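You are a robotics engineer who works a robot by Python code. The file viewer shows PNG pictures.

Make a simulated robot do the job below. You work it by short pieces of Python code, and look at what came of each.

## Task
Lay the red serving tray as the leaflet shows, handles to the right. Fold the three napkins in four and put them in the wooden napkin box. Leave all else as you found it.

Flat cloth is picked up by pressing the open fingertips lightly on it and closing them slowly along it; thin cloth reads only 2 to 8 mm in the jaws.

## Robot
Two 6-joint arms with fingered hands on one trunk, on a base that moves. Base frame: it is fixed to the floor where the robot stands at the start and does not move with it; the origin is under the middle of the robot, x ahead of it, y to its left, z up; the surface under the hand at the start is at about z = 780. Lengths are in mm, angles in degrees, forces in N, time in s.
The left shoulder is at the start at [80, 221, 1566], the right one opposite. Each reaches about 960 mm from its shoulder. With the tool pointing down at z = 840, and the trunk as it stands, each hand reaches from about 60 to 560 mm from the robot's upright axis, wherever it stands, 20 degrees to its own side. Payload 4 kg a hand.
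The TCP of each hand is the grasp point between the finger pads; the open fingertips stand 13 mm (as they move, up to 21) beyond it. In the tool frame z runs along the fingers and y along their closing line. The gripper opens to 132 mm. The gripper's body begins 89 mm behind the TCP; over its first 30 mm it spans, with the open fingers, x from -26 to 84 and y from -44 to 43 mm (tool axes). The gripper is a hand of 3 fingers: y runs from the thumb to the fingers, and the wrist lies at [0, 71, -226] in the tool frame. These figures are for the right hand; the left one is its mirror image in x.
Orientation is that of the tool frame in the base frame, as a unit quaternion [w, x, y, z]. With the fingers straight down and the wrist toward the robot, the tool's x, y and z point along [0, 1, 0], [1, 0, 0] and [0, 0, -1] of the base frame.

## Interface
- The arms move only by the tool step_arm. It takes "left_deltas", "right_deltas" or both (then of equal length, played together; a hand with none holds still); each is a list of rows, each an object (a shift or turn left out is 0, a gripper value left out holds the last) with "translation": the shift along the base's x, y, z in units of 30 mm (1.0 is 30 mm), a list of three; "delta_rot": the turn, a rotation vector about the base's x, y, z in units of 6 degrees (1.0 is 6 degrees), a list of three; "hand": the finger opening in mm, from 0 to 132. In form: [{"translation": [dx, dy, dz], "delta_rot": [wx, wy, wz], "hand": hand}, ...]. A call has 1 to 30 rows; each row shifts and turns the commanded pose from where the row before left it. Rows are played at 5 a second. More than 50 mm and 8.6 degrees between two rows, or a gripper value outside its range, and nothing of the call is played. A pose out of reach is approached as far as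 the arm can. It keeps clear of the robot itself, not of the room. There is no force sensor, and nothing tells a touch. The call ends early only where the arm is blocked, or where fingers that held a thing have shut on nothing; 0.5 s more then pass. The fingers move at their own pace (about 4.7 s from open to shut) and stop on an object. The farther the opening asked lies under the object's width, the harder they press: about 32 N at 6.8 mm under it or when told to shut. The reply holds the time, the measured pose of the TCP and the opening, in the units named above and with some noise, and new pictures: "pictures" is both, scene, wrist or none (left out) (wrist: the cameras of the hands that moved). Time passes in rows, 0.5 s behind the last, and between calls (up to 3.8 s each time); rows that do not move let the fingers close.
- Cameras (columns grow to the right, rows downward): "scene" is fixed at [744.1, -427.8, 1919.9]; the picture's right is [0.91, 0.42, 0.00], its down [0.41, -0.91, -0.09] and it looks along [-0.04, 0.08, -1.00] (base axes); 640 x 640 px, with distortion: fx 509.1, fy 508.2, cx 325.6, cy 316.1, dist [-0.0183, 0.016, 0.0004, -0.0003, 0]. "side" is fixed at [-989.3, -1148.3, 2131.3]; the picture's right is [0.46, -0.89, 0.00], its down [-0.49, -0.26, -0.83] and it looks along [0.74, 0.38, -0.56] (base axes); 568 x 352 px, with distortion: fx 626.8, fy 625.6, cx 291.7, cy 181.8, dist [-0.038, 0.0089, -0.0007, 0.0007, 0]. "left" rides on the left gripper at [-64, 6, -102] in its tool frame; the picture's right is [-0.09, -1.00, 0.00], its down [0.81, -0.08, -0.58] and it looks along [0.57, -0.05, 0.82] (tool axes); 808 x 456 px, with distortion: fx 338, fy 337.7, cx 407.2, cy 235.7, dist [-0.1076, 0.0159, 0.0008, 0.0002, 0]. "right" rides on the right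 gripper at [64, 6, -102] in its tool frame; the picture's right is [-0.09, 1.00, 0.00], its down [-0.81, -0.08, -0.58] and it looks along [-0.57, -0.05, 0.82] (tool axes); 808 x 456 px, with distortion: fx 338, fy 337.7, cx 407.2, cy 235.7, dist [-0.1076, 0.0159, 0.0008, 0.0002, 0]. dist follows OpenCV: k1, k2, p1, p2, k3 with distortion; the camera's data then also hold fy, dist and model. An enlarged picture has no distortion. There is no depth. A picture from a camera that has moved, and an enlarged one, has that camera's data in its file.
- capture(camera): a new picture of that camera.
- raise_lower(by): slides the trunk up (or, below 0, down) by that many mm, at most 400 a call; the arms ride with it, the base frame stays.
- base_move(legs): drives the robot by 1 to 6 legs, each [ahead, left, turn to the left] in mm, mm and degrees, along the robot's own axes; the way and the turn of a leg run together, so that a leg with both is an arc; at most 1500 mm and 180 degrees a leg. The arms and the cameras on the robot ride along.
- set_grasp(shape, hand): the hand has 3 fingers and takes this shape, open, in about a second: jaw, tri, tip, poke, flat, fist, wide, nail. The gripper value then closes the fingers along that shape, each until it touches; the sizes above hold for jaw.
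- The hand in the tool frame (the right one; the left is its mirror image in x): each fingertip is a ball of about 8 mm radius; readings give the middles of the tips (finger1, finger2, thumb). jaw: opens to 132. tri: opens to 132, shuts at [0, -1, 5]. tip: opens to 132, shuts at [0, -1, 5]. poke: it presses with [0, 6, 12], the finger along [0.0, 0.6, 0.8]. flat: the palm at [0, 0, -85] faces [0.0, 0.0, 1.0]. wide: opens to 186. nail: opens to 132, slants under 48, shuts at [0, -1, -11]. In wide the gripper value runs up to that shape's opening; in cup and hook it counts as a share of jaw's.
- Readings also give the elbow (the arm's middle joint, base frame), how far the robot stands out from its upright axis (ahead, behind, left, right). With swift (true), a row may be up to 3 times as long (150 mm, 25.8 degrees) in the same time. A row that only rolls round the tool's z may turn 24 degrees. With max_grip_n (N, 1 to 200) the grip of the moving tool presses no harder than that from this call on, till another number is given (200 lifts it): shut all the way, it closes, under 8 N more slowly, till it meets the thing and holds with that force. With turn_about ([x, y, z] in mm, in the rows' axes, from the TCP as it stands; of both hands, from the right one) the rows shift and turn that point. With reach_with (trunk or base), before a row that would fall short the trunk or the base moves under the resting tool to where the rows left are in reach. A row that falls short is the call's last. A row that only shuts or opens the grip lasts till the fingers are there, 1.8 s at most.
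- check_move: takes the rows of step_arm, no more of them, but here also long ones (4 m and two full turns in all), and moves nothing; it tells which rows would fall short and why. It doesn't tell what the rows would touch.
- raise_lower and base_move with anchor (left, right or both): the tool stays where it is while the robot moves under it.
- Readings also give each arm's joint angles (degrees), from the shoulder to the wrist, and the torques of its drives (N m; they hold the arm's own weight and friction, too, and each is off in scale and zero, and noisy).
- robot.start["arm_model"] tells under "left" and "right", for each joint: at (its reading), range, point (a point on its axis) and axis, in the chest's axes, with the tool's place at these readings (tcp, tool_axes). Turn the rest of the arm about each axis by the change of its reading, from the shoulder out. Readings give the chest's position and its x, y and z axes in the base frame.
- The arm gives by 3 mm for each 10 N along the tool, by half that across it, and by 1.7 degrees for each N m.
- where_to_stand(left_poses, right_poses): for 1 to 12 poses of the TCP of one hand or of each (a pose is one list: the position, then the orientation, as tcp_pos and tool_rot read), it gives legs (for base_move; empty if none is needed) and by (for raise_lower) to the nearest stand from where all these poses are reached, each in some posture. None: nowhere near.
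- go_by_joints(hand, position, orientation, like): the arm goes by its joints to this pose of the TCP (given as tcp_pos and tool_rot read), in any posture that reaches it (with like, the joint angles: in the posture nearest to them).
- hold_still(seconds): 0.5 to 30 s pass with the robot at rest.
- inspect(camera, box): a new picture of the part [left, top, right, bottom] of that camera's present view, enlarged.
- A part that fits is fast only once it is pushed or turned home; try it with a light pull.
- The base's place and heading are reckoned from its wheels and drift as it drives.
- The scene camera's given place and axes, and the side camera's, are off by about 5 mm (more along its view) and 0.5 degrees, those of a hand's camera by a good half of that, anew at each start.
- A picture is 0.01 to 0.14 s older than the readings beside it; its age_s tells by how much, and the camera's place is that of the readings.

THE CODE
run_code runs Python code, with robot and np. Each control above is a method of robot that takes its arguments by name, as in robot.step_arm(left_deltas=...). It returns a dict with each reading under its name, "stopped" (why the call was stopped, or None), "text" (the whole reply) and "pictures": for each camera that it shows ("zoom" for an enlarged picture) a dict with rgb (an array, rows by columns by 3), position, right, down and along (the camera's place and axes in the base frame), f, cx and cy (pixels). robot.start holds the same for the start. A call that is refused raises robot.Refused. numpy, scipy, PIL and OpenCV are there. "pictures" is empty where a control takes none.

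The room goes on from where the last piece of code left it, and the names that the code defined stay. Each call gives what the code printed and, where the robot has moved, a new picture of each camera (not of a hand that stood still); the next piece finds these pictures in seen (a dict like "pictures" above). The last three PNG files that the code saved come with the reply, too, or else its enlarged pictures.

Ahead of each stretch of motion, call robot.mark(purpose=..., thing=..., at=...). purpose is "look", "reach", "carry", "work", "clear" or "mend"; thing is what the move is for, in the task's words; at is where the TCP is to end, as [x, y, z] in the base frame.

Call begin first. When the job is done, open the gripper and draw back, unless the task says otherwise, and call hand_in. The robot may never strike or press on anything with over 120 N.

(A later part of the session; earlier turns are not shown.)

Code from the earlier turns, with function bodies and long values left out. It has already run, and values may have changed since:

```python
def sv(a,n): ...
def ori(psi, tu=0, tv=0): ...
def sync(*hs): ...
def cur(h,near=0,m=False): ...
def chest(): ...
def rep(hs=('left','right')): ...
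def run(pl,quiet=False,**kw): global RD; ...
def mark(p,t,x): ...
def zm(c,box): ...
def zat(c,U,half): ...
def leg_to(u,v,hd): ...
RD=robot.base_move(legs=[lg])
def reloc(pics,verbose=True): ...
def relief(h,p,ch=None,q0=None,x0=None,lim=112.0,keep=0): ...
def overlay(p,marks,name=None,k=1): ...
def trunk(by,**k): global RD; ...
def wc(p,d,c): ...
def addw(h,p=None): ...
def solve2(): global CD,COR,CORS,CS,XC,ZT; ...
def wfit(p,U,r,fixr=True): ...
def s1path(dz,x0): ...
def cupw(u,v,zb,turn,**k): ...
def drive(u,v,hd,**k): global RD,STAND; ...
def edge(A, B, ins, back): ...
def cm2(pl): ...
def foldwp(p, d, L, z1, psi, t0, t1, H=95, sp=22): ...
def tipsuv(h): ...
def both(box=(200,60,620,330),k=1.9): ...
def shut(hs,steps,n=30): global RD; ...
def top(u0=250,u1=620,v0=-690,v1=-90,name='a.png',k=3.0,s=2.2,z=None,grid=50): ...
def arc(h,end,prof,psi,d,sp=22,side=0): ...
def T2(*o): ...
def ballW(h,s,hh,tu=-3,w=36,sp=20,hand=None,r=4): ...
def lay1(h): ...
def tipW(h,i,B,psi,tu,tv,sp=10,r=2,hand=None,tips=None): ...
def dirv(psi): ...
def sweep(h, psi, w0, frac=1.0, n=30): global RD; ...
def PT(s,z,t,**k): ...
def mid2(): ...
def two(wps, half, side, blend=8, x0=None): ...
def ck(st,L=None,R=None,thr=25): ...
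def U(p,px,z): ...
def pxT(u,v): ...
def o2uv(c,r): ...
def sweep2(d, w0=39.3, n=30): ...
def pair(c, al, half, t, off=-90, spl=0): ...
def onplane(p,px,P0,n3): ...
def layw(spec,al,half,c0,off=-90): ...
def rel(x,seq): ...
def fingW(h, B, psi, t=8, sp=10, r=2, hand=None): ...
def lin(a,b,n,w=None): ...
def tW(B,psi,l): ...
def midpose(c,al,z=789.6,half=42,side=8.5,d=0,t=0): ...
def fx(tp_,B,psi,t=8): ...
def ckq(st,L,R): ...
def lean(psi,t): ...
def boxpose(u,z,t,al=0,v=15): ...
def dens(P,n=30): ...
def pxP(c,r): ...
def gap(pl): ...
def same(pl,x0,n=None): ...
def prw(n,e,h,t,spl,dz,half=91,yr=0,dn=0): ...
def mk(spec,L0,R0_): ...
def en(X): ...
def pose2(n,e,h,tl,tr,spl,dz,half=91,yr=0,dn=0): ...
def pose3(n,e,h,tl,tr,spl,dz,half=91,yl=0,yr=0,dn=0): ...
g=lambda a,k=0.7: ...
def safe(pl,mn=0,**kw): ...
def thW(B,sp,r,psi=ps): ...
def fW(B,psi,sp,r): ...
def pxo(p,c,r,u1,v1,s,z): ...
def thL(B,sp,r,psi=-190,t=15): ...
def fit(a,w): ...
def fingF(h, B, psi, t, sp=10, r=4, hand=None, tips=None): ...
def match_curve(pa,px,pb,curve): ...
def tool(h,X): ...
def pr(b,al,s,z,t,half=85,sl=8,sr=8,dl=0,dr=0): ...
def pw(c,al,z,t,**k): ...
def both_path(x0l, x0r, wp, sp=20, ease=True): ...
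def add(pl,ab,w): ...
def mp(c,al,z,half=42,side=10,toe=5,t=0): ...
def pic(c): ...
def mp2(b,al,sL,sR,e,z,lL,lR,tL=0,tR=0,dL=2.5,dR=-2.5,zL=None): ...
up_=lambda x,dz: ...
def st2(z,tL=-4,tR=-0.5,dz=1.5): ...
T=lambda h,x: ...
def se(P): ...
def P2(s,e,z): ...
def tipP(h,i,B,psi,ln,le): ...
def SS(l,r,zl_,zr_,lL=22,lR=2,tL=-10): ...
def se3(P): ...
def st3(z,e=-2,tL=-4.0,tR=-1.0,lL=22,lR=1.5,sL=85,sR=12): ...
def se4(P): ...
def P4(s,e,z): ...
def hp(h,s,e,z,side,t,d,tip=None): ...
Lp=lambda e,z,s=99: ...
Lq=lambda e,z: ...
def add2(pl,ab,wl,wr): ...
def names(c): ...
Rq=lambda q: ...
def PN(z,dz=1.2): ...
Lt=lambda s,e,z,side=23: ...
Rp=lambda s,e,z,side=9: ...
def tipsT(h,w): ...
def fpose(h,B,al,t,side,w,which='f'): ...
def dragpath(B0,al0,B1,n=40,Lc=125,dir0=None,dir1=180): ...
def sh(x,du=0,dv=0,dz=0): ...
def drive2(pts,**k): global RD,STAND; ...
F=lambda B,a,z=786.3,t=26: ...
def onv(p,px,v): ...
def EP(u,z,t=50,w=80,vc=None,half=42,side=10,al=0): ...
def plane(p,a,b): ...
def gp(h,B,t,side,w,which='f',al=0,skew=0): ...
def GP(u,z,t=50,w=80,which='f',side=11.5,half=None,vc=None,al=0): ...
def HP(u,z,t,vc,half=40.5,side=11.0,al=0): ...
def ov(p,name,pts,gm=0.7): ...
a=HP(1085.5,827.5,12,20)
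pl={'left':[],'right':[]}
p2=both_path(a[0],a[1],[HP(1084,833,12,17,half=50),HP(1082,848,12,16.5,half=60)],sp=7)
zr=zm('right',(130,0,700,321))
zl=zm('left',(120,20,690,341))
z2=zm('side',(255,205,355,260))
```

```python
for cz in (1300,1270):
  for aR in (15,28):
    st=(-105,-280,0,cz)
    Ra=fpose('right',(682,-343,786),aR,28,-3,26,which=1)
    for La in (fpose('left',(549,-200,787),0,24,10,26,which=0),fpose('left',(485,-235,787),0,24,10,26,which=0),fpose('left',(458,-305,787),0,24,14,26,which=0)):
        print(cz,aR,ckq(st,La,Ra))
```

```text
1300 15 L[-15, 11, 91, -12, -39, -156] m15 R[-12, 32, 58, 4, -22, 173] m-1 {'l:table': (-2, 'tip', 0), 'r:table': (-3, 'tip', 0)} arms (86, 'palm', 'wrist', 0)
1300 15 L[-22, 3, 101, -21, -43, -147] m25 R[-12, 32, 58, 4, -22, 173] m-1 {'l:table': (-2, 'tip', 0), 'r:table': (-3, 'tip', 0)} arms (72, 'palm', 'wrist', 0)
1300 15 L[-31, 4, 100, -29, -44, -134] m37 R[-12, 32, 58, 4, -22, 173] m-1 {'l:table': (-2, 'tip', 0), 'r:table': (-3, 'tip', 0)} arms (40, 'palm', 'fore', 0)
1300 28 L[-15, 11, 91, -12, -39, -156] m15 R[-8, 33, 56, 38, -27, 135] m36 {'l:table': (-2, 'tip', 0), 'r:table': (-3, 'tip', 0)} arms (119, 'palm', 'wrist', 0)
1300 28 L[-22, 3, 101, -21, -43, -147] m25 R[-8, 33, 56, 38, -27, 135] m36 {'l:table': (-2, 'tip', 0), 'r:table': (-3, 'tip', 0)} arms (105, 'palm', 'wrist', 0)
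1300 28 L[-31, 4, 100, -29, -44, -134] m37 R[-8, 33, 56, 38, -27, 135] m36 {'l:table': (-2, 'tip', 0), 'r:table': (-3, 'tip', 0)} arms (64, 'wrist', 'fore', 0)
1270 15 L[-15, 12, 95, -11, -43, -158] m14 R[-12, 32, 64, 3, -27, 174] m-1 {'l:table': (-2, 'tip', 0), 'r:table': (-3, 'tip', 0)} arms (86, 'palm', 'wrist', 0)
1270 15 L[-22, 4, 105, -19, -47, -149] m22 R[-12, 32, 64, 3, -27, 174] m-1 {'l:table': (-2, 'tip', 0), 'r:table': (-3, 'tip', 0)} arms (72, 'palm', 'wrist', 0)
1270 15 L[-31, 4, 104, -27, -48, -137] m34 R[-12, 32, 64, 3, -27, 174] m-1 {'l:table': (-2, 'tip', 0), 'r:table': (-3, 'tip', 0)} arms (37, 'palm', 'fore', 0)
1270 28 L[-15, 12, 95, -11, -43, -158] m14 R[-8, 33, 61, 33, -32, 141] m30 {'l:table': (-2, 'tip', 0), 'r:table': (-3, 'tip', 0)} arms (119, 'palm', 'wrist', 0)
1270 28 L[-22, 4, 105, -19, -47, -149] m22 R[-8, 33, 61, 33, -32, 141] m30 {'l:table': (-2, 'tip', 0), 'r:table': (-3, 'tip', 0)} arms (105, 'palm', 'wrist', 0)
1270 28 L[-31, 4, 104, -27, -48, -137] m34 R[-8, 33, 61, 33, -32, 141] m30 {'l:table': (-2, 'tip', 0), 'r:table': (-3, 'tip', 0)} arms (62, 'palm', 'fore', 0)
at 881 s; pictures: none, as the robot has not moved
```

```python
st=(-105,-280,0,1290)
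for aR,sR,wh in ((6,-2,1),(0,20,0),(-8,20,0),(-8,26,0),(-15,26,0)):
    Ra=fpose('right',(682,-343,786),aR,24,sR,26,which=wh)
    for La in (fpose('left',(549,-200,787),0,24,10,26,which=0),fpose('left',(456,-312,787),0,22,20,26,which=0)):
        print(aR,sR,ckq(st,La,Ra))
    print((Ra[:3]+(ori(*Ra[3:])@tipsT('right',26).T).T))
```

```text
6 -2 L[-15, 11, 93, -12, -40, -157] m15 R[-14, 34, 57, -16, -29, -164] m8 {'l:table': (-2, 'tip', 0), 'r:table': (-3, 'tip', 0)} arms (70, 'palm', 'wrist', 0)
6 -2 L[-29, 3, 102, -20, -44, -137] m35 R[-14, 34, 57, -16, -29, -164] m8 {'l:table': (-2, 'tip', 0), 'r:table': (-3, 'tip', 0)} arms (34, 'palm', 'fore', 0)
[[ 684.3 -366.9  786.8]
 [ 682.  -343.   786. ]
 [ 721.7 -350.5  805. ]]
0 20 L[-15, 11, 93, -12, -40, -157] m15 R[-9, 33, 59, 8, -25, -168] m4 {'l:table': (-2, 'tip', 0), 'r:table': (-3, 'tip', 0)} arms (107, 'fing', 'fing', 0)
0 20 L[-29, 3, 102, -20, -44, -137] m35 R[-9, 33, 59, 8, -25, -168] m4 {'l:table': (-2, 'tip', 0), 'r:table': (-3, 'tip', 0)} arms (63, 'palm', 'fore', 0)
[[ 682.  -343.   786. ]
 [ 680.3 -320.4  794. ]
 [ 720.  -335.2  808.1]]
-8 20 L[-15, 11, 93, -12, -40, -157] m15 R[-11, 32, 60, -13, -26, -144] m27 {'l:table': (-2, 'tip', 0), 'r:table': (-3, 'tip', 0)} arms (88, 'palm', 'wrist', 0)
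-8 20 L[-29, 3, 102, -20, -44, -137] m35 R[-11, 32, 60, -13, -26, -144] m27 {'l:table': (-2, 'tip', 0), 'r:table': (-3, 'tip', 0)} arms (47, 'palm', 'wrist', 0)
[[ 682.  -343.   786. ]
 [ 683.4 -320.4  794. ]
 [ 720.7 -340.5  808.1]]
-8 26 L[-15, 11, 93, -12, -40, -157] m15 R[-9, 31, 60, -2, -23, -151] m21 {'l:table': (-2, 'tip', 0), 'r:table': (-3, 'tip', 0)} arms (103, 'fing', 'fing', 0)
-8 26 L[-29, 3, 102, -20, -44, -137] m35 R[-9, 31, 60, -2, -23, -151] m21 {'l:table': (-2, 'tip', 0), 'r:table': (-3, 'tip', 0)} arms (57, 'fing', 'wrist', 0)
[[ 682.  -343.   786. ]
 [ 682.8 -321.3  796.2]
 [ 720.3 -342.   809. ]]
-15 26 L[-15, 11, 93, -12, -40, -157] m15 R[-11, 30, 61, -21, -26, -130] m42 {'l:table': (-2, 'tip', 0), 'r:table': (-3, 'tip', 0)} arms (88, 'palm', 'wrist', 0)
-15 26 L[-29, 3, 102, -20, -44, -137] m35 R[-11, 30, 61, -21, -26, -130] m42 {'l:table': (-2, 'tip', 0), 'r:table': (-3, 'tip', 0)} arms (41, 'palm', 'wrist', 0)
[[ 682.  -343.   786. ]
 [ 685.5 -321.6  796.2]
 [ 720.1 -346.7  809. ]]
at 881 s; pictures: none, as the robot has not moved
```

```python
mark('reach','teal napkin',(750,-334,925))
drive2([(-30,-109),(-125,-280)])
print(RD['stopped'])
addw('left');addw('right');solve2();sync();rep();print(chest()[0])
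top(450,810,-400,-90,name='t.png',k=4,s=3.2,grid=25)
top(990,1230,-100,140,name='b.png',k=4,s=3,z=806)
```

```text
[[-249.58684342336778, -118.55615474053363, 0.0], [-95.10314076994547, -170.94267242903894, -0.06912504136288078]]
left [ 737.  -212.1 1093.1  178.8   11.9  -11.1] off [0. 0. 0. 0. 0. 0.] w 25.4 q [-10, 55, 47, 1, -48, -168]
right [ 736.7 -332.8 1092.8 -179.2   12.    10.7] off [0. 0. 0. 0. 0. 0.] w 25.1 q [-11, 55, 46, -1, -48, -166]
t 884.2 chest z 1454.2 stopped None
[-198.7, -240.4, -15.9] [-119.3 -279.1 1454.2]
None
left matches 49
right matches 96
[(77, [-0.2, 0.0], np.float64(0.4)), (70, [0.3, -0.1], np.float64(0.4)), (90, [-1.3, 0.1], np.float64(0.7)), (28, [0.0, -0.7], np.float64(0.5)), (46, [1.3, 0.6], np.float64(1.0)), (11, [1.7, -0.1], np.float64(0.8)), (34, [-0.0, -0.0], np.float64(0.1)), (186, [-1.0, 0.1], np.float64(0.6)), (96, [-0.9, 0.2], np.float64(0.5)), (37, [0.3, -0.0], np.float64(0.4)), (138, [-0.3, -0.1], np.float64(0.4)), (82, [0.4, 0.1], np.float64(0.4)), (88, [-0.4, 0.4], np.float64(0.5)), (136, [0.5, -0.4], np.float64(0.5)), (14, [-0.3, 0.0], np.float64(0.3)), (20, [0.3, -0.1], np.float64(0.4)), (9, [0.1, -0.2], np.float64(0.2)), (12, [1.4, 0.4], np.float64(1.4)), (24, [0.1, -0.1], np.float64(0.6)), (43, [-0.3, 0.0], np.float64(0.5)), (70, [0.2, 0.0], np.float64(0.3)), (35, [-0.1, -0.1], np.float64(0.3)), (69, [-1.2, 0.3], np.float64(0.8)), (66, [0.3, -0.1], np.float64(0.2)), (49, [-0.2, 0.2], np.float64(0.3)), (96, [0.3, -0.1], np.float64(0.4))]
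scene [-5.64, -5.6, -4.55, 0.44, 0.39, -0.01]
side [-0.16, 0.88, 9.23, -0.02, 0.26, 0.06]
left [1.58, -1.5, -1.26, 0.25, 0.12, -0.2]
right [0.45, 2.27, -1.49, -0.2, -0.15, 0.04]
z 781.8 cor [[0.69, -1.27, 0.22], [-0.99, -0.84, -0.0], [1.5, 5.64, -0.42], [2.21, 6.15, -0.58], [-2.3, 1.38, -0.24], [-6.12, -1.4, -0.11], [-0.5, 1.17, -0.81], [2.58, 6.55, -1.13], [0.92, 7.63, -1.35]]
left [ 734.2 -214.3 1093.1  178.6   11.9  -11.1] off [0. 0. 0. 0. 0. 0.] w 25.4 q [-10, 55, 47, 1, -48, -168]
right [ 733.5 -335.1 1092.8 -179.4   12.    10.7] off [0. 0. 0. 0. 0. 0.] w 25.1 q [-11, 55, 46, -1, -48, -166]
t 884.2 chest z 1454.2 stopped None
[-122.4 -278.1 1454.2]
at 884 s; pictures: scene, right, left, side, t.png, b.png
```

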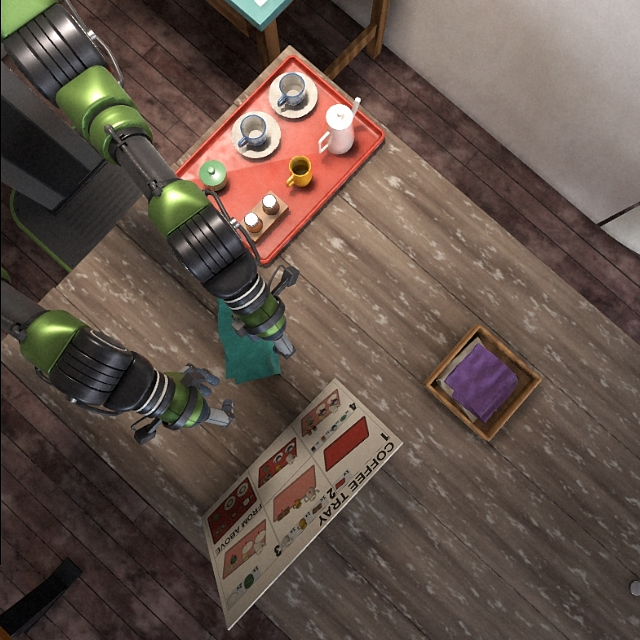

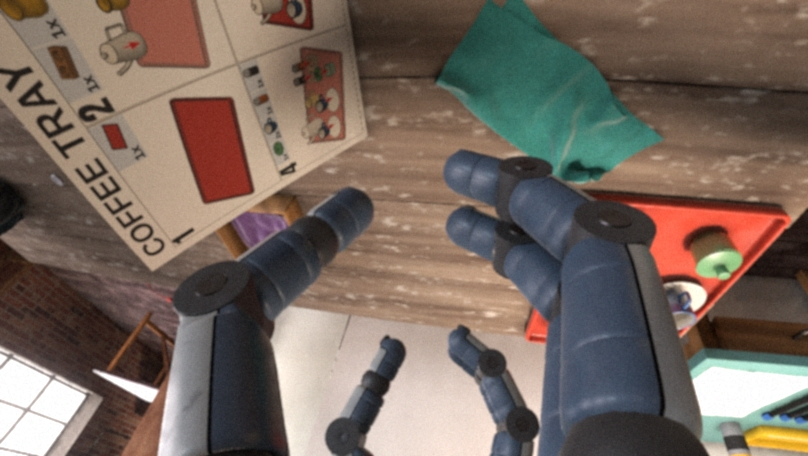

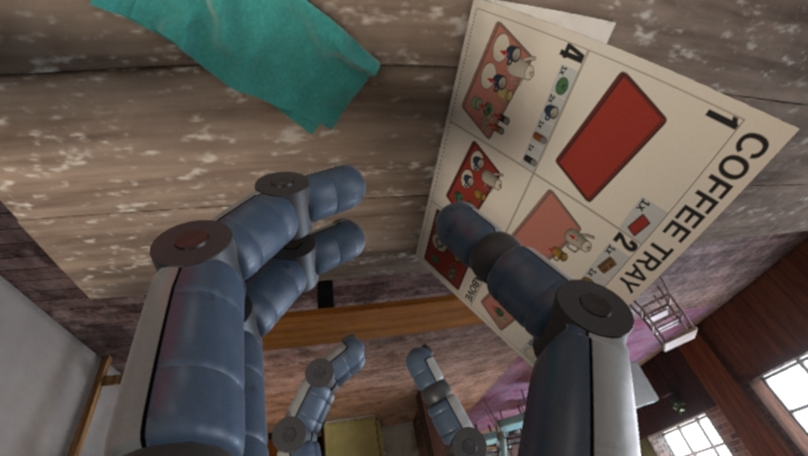

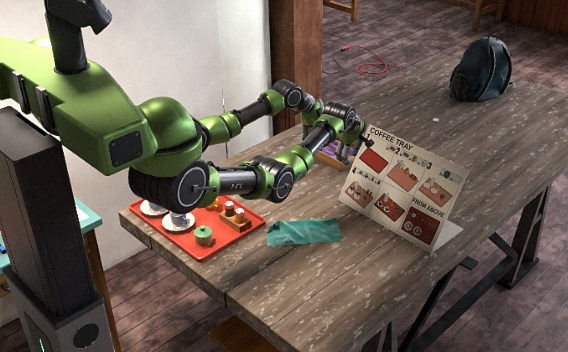

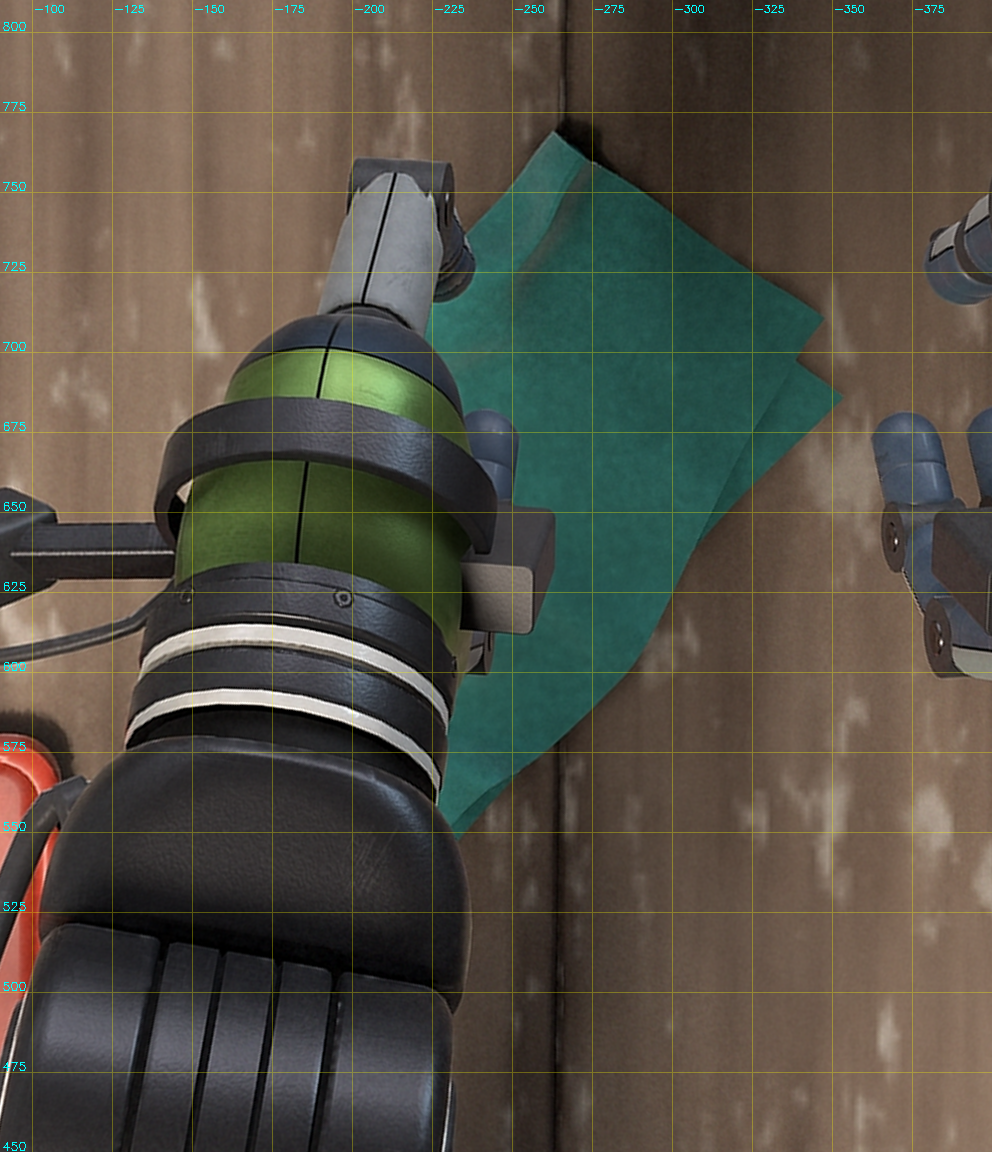

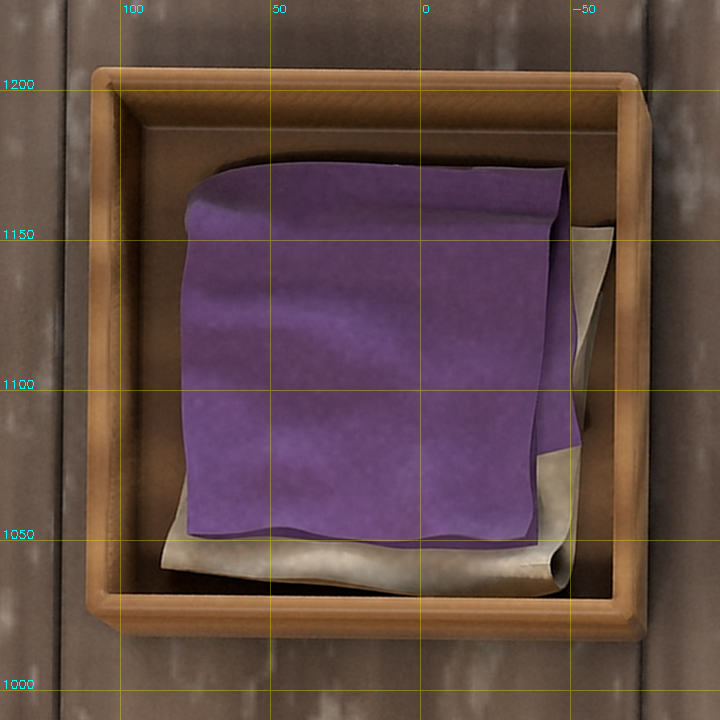

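```python
trunk(-175)
xl=cur('left',-180); xr=cur('right',180)
RA=lambda u,v,z: fpose('right',(u,v,z),-4,24,22,25,which=0)
LA=lambda u,v,z,t=24,sd=12: fpose('left',(u,v,z),0,t,sd,25,which=0)
pl=both_path(xl,xr,[(LA(575,-197,860),RA(690,-345,860)),(LA(550,-199,818),RA(682,-344,806))],sp=24)
safe(pl,mn=20,thr=30); cm2(pl)
mark('reach','teal napkin',RA(682,-344,786)[:3])
run(pl)
print(tipsuv('left'),tipsuv('right'))
zr=zm('right',(330,40,730,266)); zl=zm('left',(130,30,610,301))
```

```text
left [ 734.4 -212.1  917.8  178.7   12.   -11.2] off [0. 0. 0. 0. 0. 0.] w 25.4 q [-10, 55, 46, 1, -48, -168]
right [ 733.3 -333.5  917.5 -179.3   12.1   10.6] off [0. 0. 0. 0. 0. 0.] w 25.1 q [-11, 55, 46, -1, -48, -166]
t 887.1 chest z 1279.5 stopped None
left rows 11 ik err 0.0 margin 5 @0 [-10, 52, 51, 1, -49, -167] max step 11 end [-14, 15, 94, -7, -45, -159]
right rows 11 ik err 0.0 margin 6 @0 [-10, 54, 46, 0, -46, -166] max step 5 end [-9, 36, 58, 3, -27, -160]
  near: {'l:table': (28, 'tip', 10), 'r:table': (16, 'tip', 10)} arms (66, 'wrist', 'wrist', 0)
every row is in reach
left fingertips at the last pose, as now bent (base frame): [[474.0, -348.0, 818.0], [467.0, -371.0, 822.0], [509.0, -368.0, 838.0]]
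right fingertips at the last pose, as now bent (base frame): [[563.0, -523.0, 805.0], [569.0, -502.0, 814.0], [601.0, -529.0, 828.0]]
left [ 565.7 -209.1  832.9 -180.    23.8  -12.1] off [-0.4 -0.3 -0.4  0.  -0.2 -0.1] w 25.4 q [-14, 15, 95, -7, -45, -160]
right [ 698.3 -337.6  822.6  176.    25.5   20.1] off [ 0.1 -0.1 -0.3 -0.   0.  -0.2] w 25.1 q [-9, 35, 60, 2, -28, -159]
t 890.2 chest z 1279.5 stopped None
[[ 549.7 -199.7  817.3]
 [ 548.4 -222.8  821.6]
 [ 587.6 -209.2  838.2]] [[ 681.5 -343.8  805.2]
 [ 681.8 -321.8  814.4]
 [ 720.  -339.1  828.4]]
at 890 s; pictures: scene, right, left, side, 1786_zoom.png, 1787_zoom.png
```

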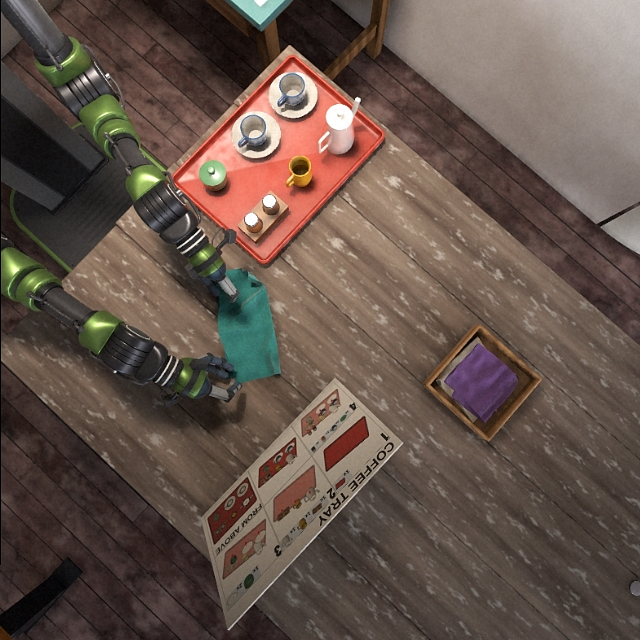

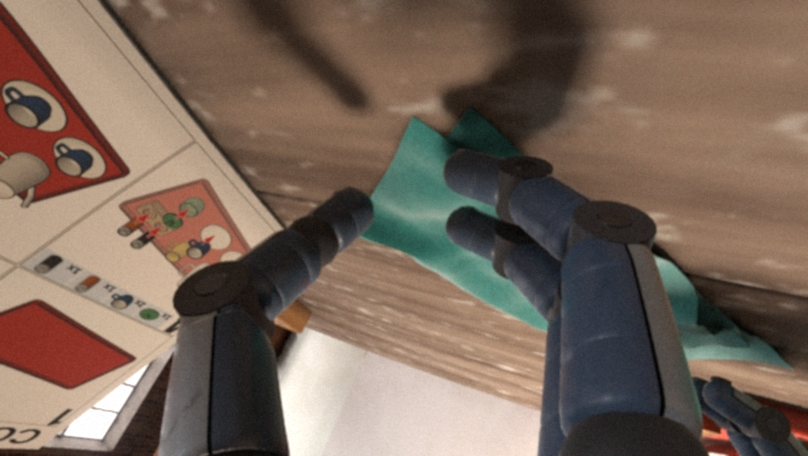

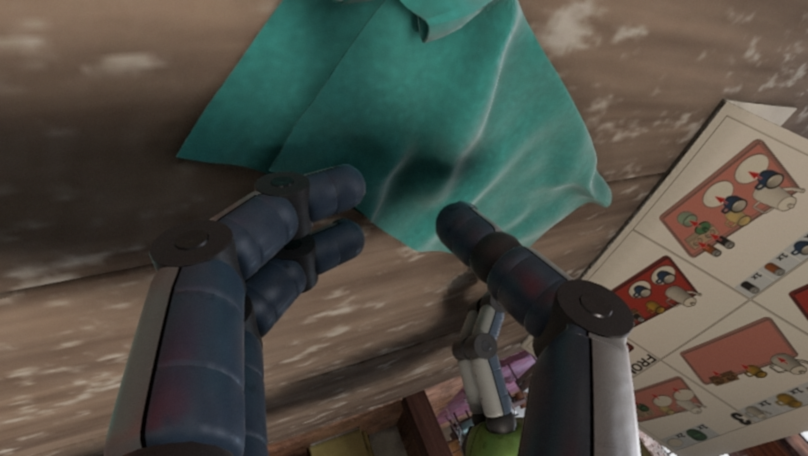

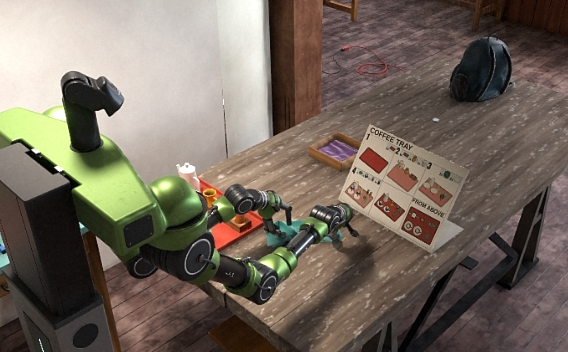

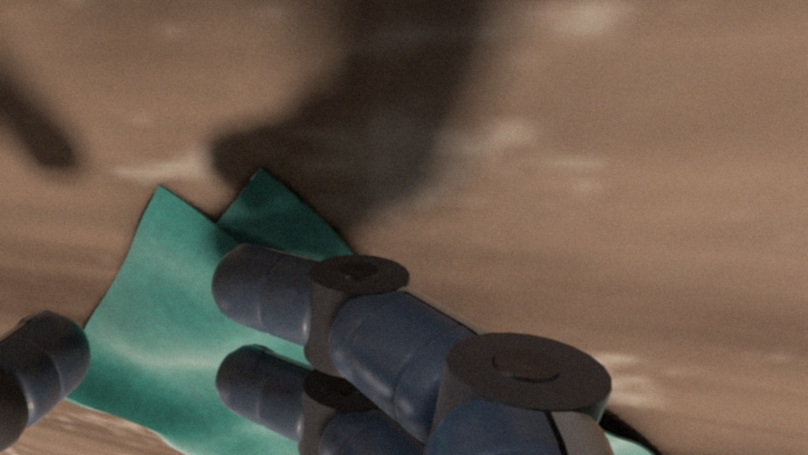

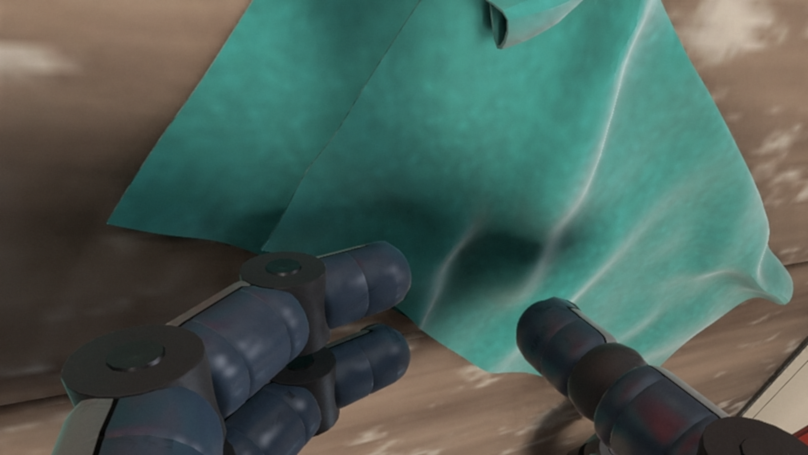

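```python
print('R: bottom corner',U(zr,(261,168),783),'crossing',U(zr,(216,222),783.5),'top corner',U(zr,(160,185),786),'bottom hem',U(zr,(352,252),783),'top hem',U(zr,(240,241),786))
print('L: bottom corner',U(zl,(107,223),783),'top corner',U(zl,(262,250),785),'top end',U(zl,(422,0),785),'bottom end',U(zl,(250,0),783))
pT=zat('scene',(570,-165,795),55); sv(g(pT['rgb'],0.7),'c.png')
zl2=zm('left',(250,0,550,169)); sv(g(zl2['rgb'],0.7),'l.png')
z2=zm('side',(258,208,308,248)); sv(g(z2['rgb'],0.7),'s.png')
```

```text
R: bottom corner [ 682.4 -353.7  783. ] crossing [ 694.2 -338.9  783.5] top corner [ 704.9 -350.5  786. ] bottom hem [ 663.2 -332.9  783. ] top hem [ 687.9 -336.   786. ]
L: bottom corner [ 492.2 -203.4  783. ] top corner [ 524.8 -214.6  785. ] top end [ 566.9 -154.5  785. ] bottom end [ 531.8 -156.6  783. ]
at 890 s; pictures: c.png, l.png, s.png
```

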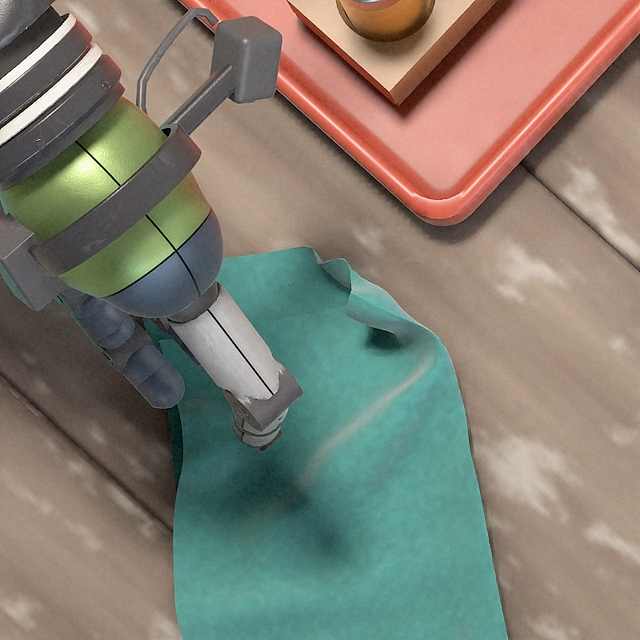

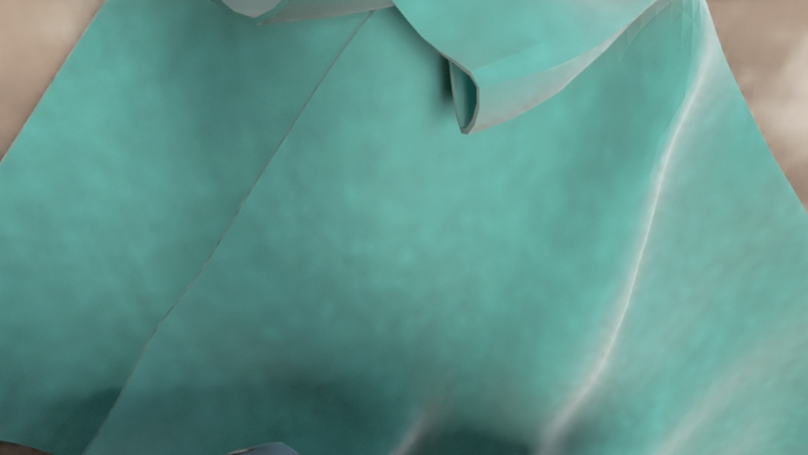

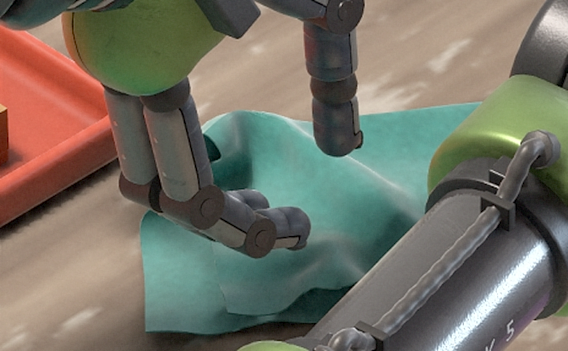

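```python
xl=cur('left',-180); xr=cur('right',180)
Ra=RA(679.5,-341.5,786.2)
pl=both_path(xl,xr,[(LA(546,-209,800),RA(679.5,-341.5,793)),(LA(545,-210,792),Ra),(LA(545,-210,787.6),Ra)],sp=7)
p2=both_path(LA(545,-210,787.6),Ra,[(LA(519,-188,787.6),Ra)],sp=6)
for h in pl: pl[h]+=p2[h]
safe(pl,mn=20,thr=30)
mark('mend','teal napkin',LA(519,-188,787.6)[:3])
run(pl)
print(tipsuv('left'),tipsuv('right'))
zl=zm('left',(130,0,690,316))
top(450,810,-400,-90,name='t.png',k=4,s=2.6,grid=25)
```

```text
left rows 15 ik err 0.0 margin 12 @14 [-13, 10, 97, -7, -42, -160] max step 1 end [-13, 10, 97, -7, -42, -160]
right rows 15 ik err 0.0 margin 12 @0 [-9, 36, 58, 3, -27, -160] max step 2 end [-9, 36, 55, 3, -24, -160]
  near: {'l:org': (28, 'cam', 14), 'l:table': (-2, 'tip', 6), 'r:table': (-3, 'tip', 5)} arms (95, 'fing', 'fing', 6)
left [ 535.  -198.6  804.3 -180.    23.9  -12.1] off [-0.2 -0.8  1.4  0.  -0.1 -0.1] w 25.1 q [-13, 9, 98, -7, -42, -160]
right [ 697.2 -335.9  805.   176.    25.6   20.2] off [ 1.5 -0.9  1.9  0.   0.1 -0.1] w 25.4 q [-10, 36, 56, 2, -24, -159]
t 893.6 chest z 1279.5 stopped None
[[ 519.  -189.3  788.7]
 [ 517.6 -212.3  793. ]
 [ 556.8 -198.7  809.7]] [[ 681.9 -343.   788.3]
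 [ 680.7 -320.2  796.8]
 [ 718.9 -337.4  810.9]]
at 894 s; pictures: scene, right, left, side, t.png
```

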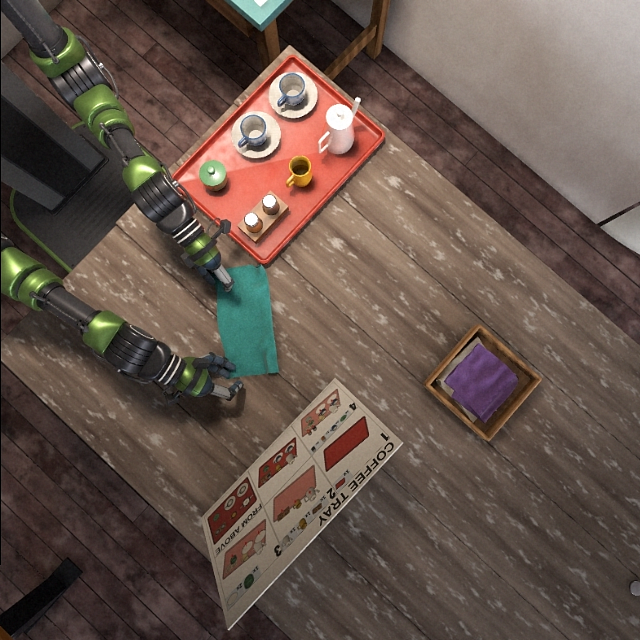

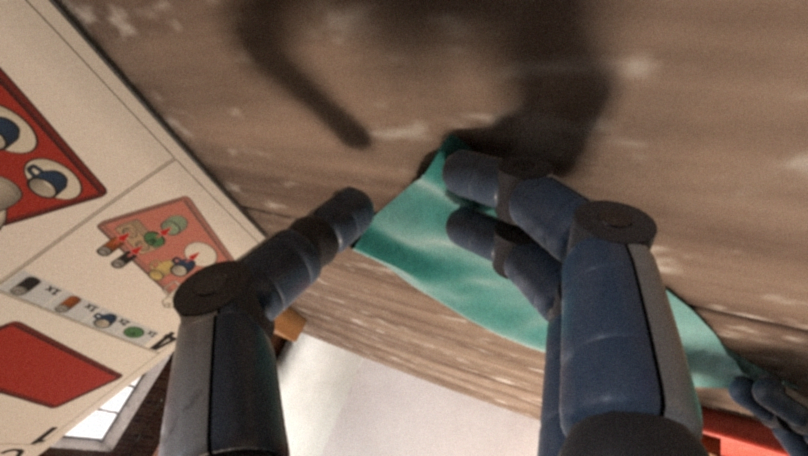

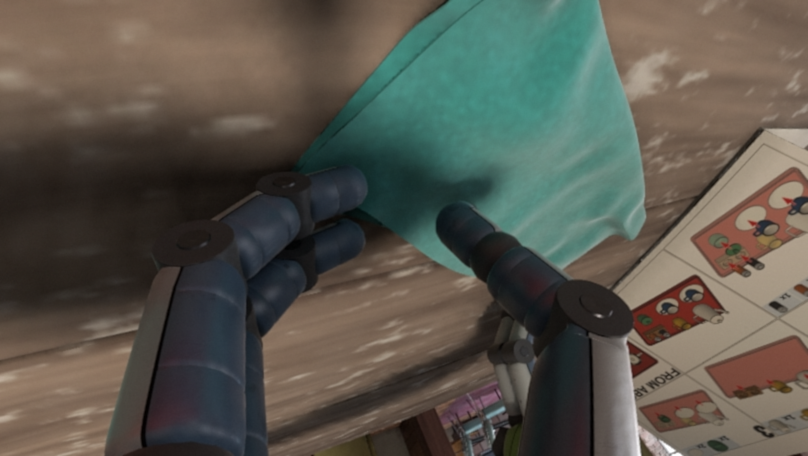

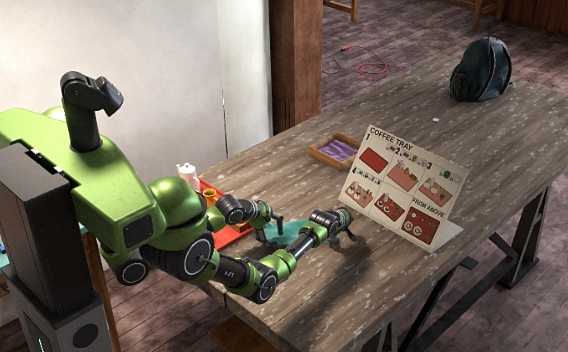

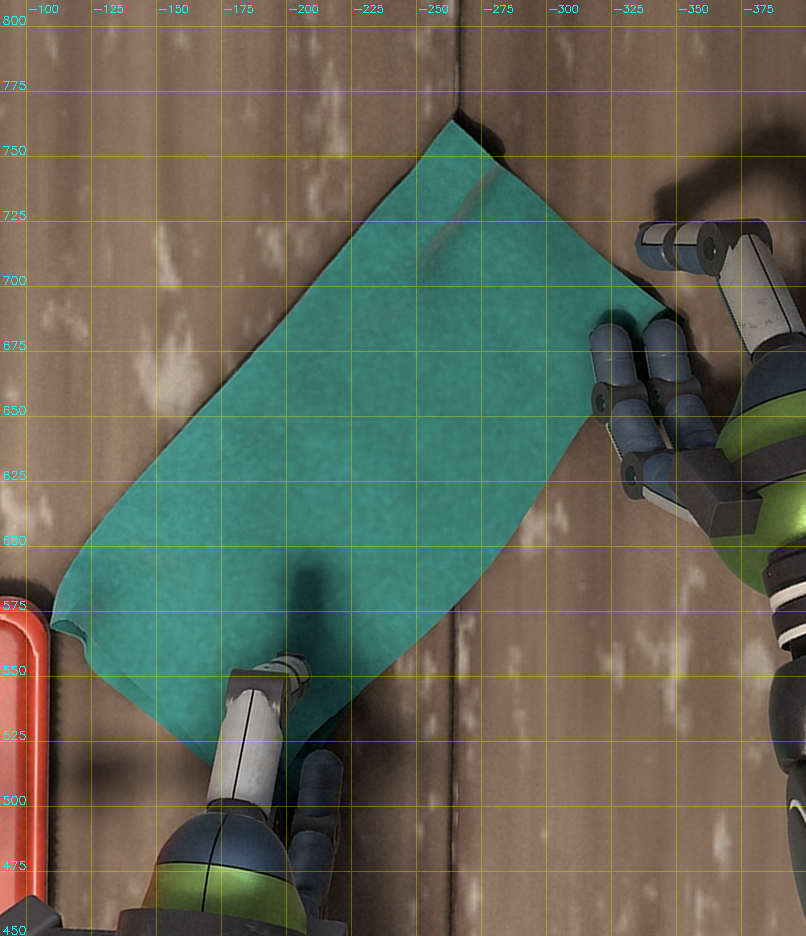

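```python
c=np.array([679.5,-341.5])
xl=cur('left',-180)
wp=[]
for a_,f in zip(np.linspace(136.3,174.5,6)[1:],np.linspace(0,1,6)[1:]):
    q=c+221*np.array(dirv(a_))[:2]
    wp.append((LA(q[0],q[1],787.4,24-2*f,12+6*f),Ra))
pl=both_path(xl,Ra,wp,sp=10)
safe(pl,mn=20,thr=30); cm2(pl)
mark('work','teal napkin',wp[-1][0][:3])
run(pl)
zl=zm('left',(130,0,690,316))
top(400,760,-420,-150,name='t.png',k=4,s=2.6,grid=25)
```

```text
left rows 17 ik err 0.0 margin 13 @0 [-13, 9, 97, -8, -42, -159] max step 2 end [-29, 8, 98, -22, -46, -137]
right rows 17 ik err 0.0 margin 12 @0 [-9, 36, 55, 3, -24, -160] max step 2 end [-9, 36, 55, 3, -24, -160]
  near: {'l:table': (-2, 'tip', 4), 'r:table': (-3, 'tip', 0)} arms (46, 'palm', 'fore', 16)
every row is in reach
left fingertips at the last pose, as now bent (base frame): [[355.0, -441.0, 787.0], [347.0, -463.0, 793.0], [390.0, -459.0, 807.0]]
right fingertips at the last pose, as now bent (base frame): [[562.0, -521.0, 786.0], [567.0, -499.0, 794.0], [600.0, -526.0, 808.0]]
left [ 475.6 -328.1  804.5 -180.    21.9  -17.9] off [-0.3  0.9  1.4 -0.  -0.1  0.1] w 25.4 q [-29, 8, 99, -21, -46, -138]
right [ 697.1 -335.7  805.7  176.    25.6   20.2] off [ 1.3 -0.7  2.6  0.   0.1 -0.1] w 25.7 q [-10, 36, 56, 2, -25, -159]
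t 897.6 chest z 1279.5 stopped None
at 898 s; pictures: scene, left, side, t.png
```

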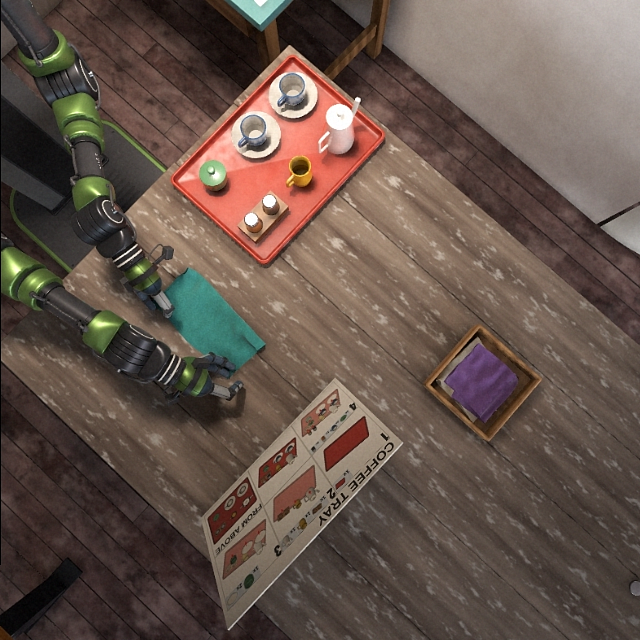

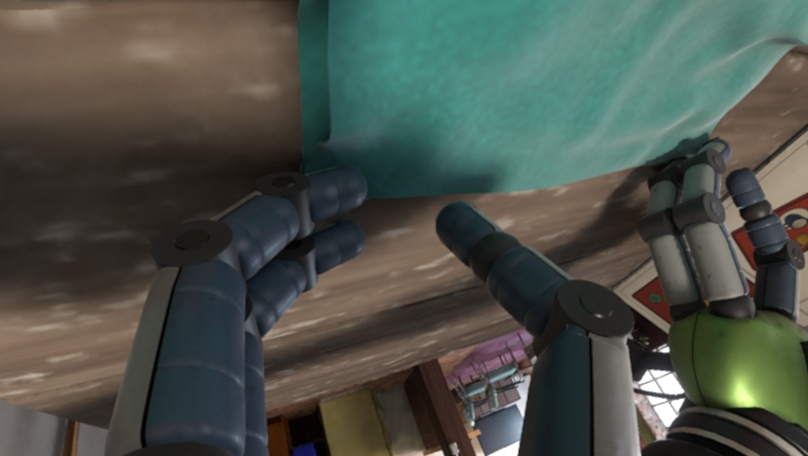

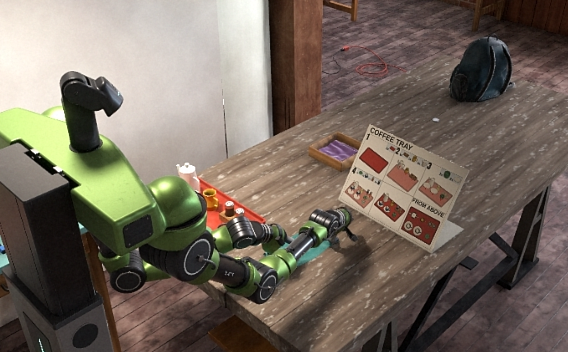

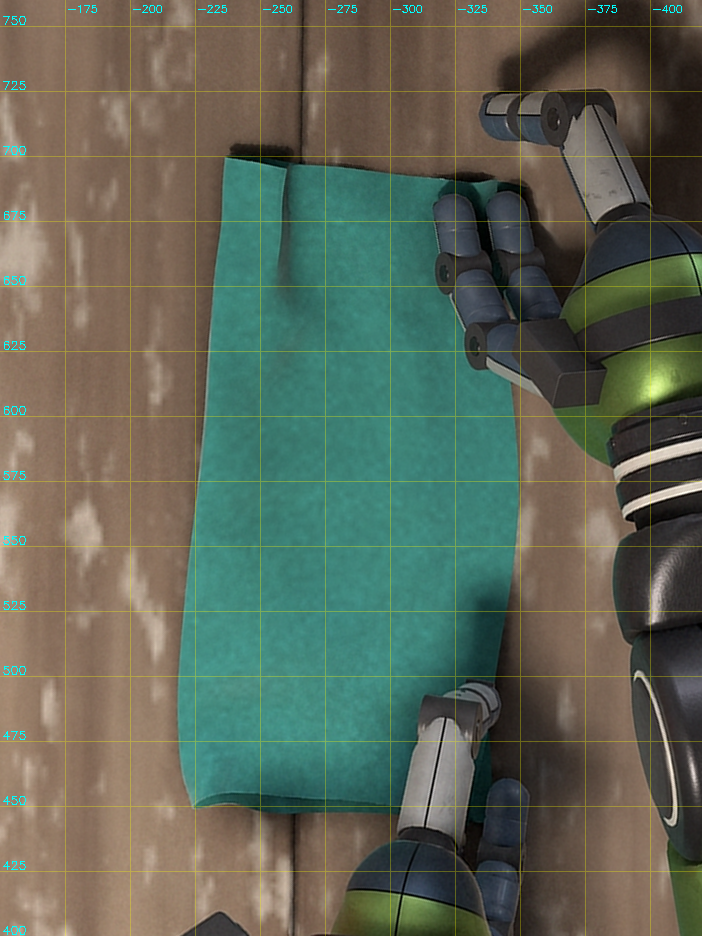

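```python
xl=cur('left',-180); xr=cur('right',180)
Lh=fpose('left',(478,-275,822),0,26,0,25)
pl=both_path(xl,xr,[(sh(xl,0,2,14),sh(xr,0,-6,18)),(Lh,np.r_[610,-420,850,170,28,14.])],sp=20)
safe(pl,mn=20,thr=30); cm2(pl)
mark('reach','teal napkin',Lh[:3])
run(pl)
zl=zm('left',(150,0,550,226)); sv(g(zl['rgb'],0.7),'l.png')
z2=zm('side',(235,225,335,287)); sv(g(z2['rgb'],0.7),'s.png')
zr=zm('right',(500,150,808,400)); sv(g(zr['rgb'],0.7),'r.png')
```

```text
left rows 9 ik err 0.0 margin 27 @8 [-30, 11, 100, -35, -54, -145] max step 4 end [-30, 11, 100, -35, -54, -145]
right rows 9 ik err 0.0 margin 11 @2 [-8, 35, 61, 4, -29, -161] max step 6 end [-5, 19, 90, -3, -42, -157]
  near: {'l:table': (3, 'tip', 0), 'r:table': (3, 'tip', 0)} arms (47, 'palm', 'fore', 0)
every row is in reach
left fingertips at the last pose, as now bent (base frame): [[388.0, -390.0, 822.0], [382.0, -414.0, 821.0], [421.0, -412.0, 841.0]]
right fingertips at the last pose, as now bent (base frame): [[456.0, -578.0, 833.0], [464.0, -557.0, 840.0], [493.0, -587.0, 855.0]]
left [ 494.1 -275.2  835.7 -180.1   25.8   -0. ] off [-0.  -0.2  0.  -0.1 -0.2 -0. ] w 25.1 q [-30, 10, 102, -34, -54, -145]
right [ 610.6 -420.9  850.2  170.    27.7   14.2] off [ 0.6 -0.9  0.2  0.  -0.3  0.2] w 25.4 q [-5, 19, 91, -3, -42, -157]
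t 900.0 chest z 1279.5 stopped None
at 900 s; pictures: scene, right, left, side, l.png, s.png, r.png
```

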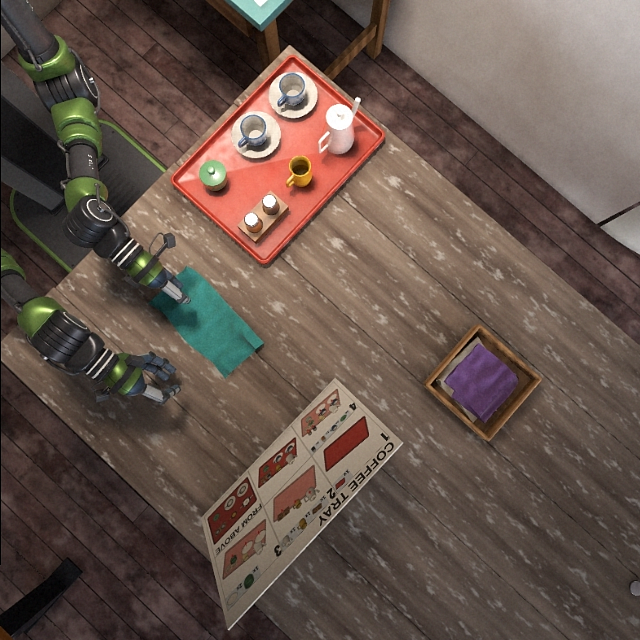

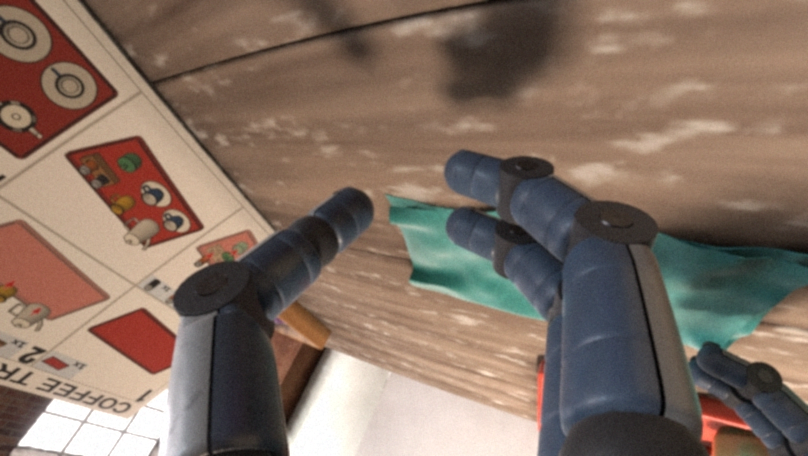

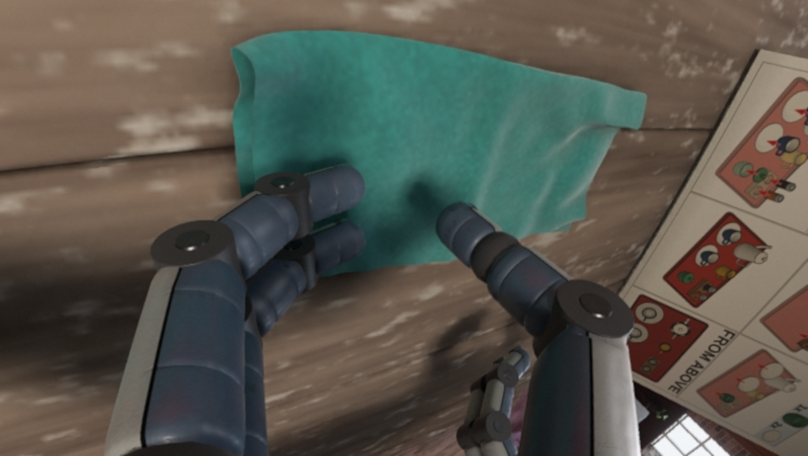

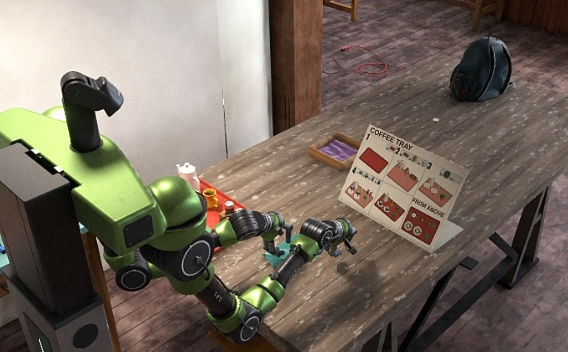

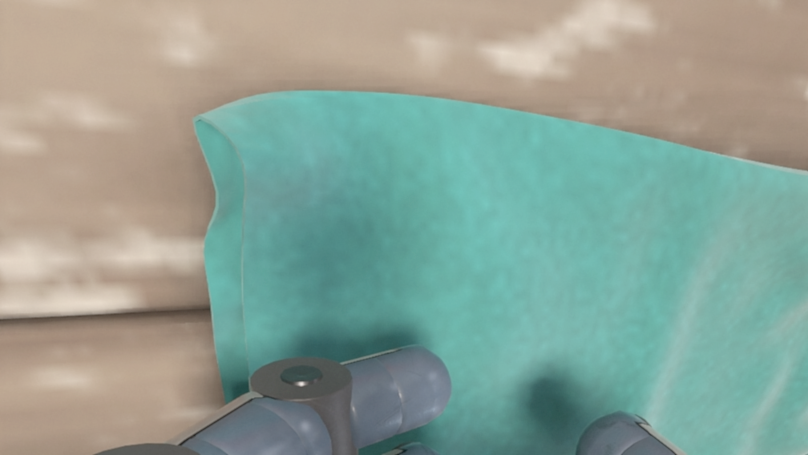

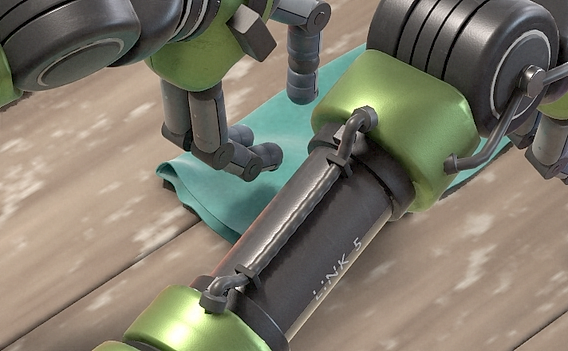

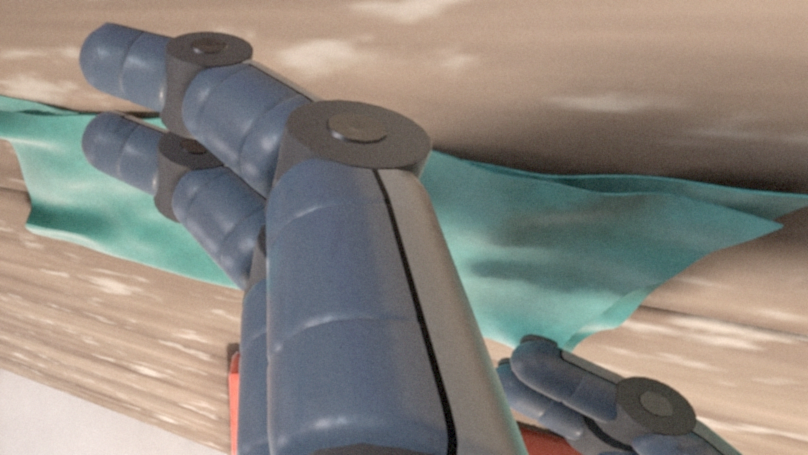

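```python
print('Fn',T2((zl,(194,119)),(z2,(156,171))))
cS=[(156,171),(165,181),(175,186),(178,198),(200,212),(232,243)]
for px in [(205,150),(216,195),(204,248),(210,320)]: print('bottom end',px,match_curve(zl,px,z2,cS))
cT=[(158,168),(168,163),(180,178),(195,197),(240,235)]
for px in [(225,133),(243,165),(243,230),(244,300)]: print('top end',px,match_curve(zl,px,z2,cT))
z2b=zm('side',(257,249,282,265))
```

```text
Fn (array([ 447.4, -224.8,  792.4]), [0.5, 0.5])
bottom end (205, 150) (0.0, array([ 447.8, -229.6,  790.5]), array([161., 177.]))
bottom end (216, 195) (0.2, array([ 448.1, -237.2,  789.7]), array([171., 184.]))
bottom end (204, 248) (0.2, array([ 444.3, -247.7,  787.2]), array([179., 199.]))
bottom end (210, 320) (0.2, array([ 442.6, -261.6,  789.9]), array([193., 208.]))
top end (225, 133) (0.2, array([ 451.3, -226.1,  794.4]), array([162., 166.]))
top end (243, 165) (0.0, array([ 453.4, -230.9,  796.7]), array([170., 165.]))
top end (243, 230) (0.0, array([ 451.8, -242.9,  793.2]), array([182., 181.]))
top end (244, 300) (0.4, array([ 449.7, -257.7,  789.9]), array([197., 199.]))
at 900 s; pictures: 1813_zoom.png
```

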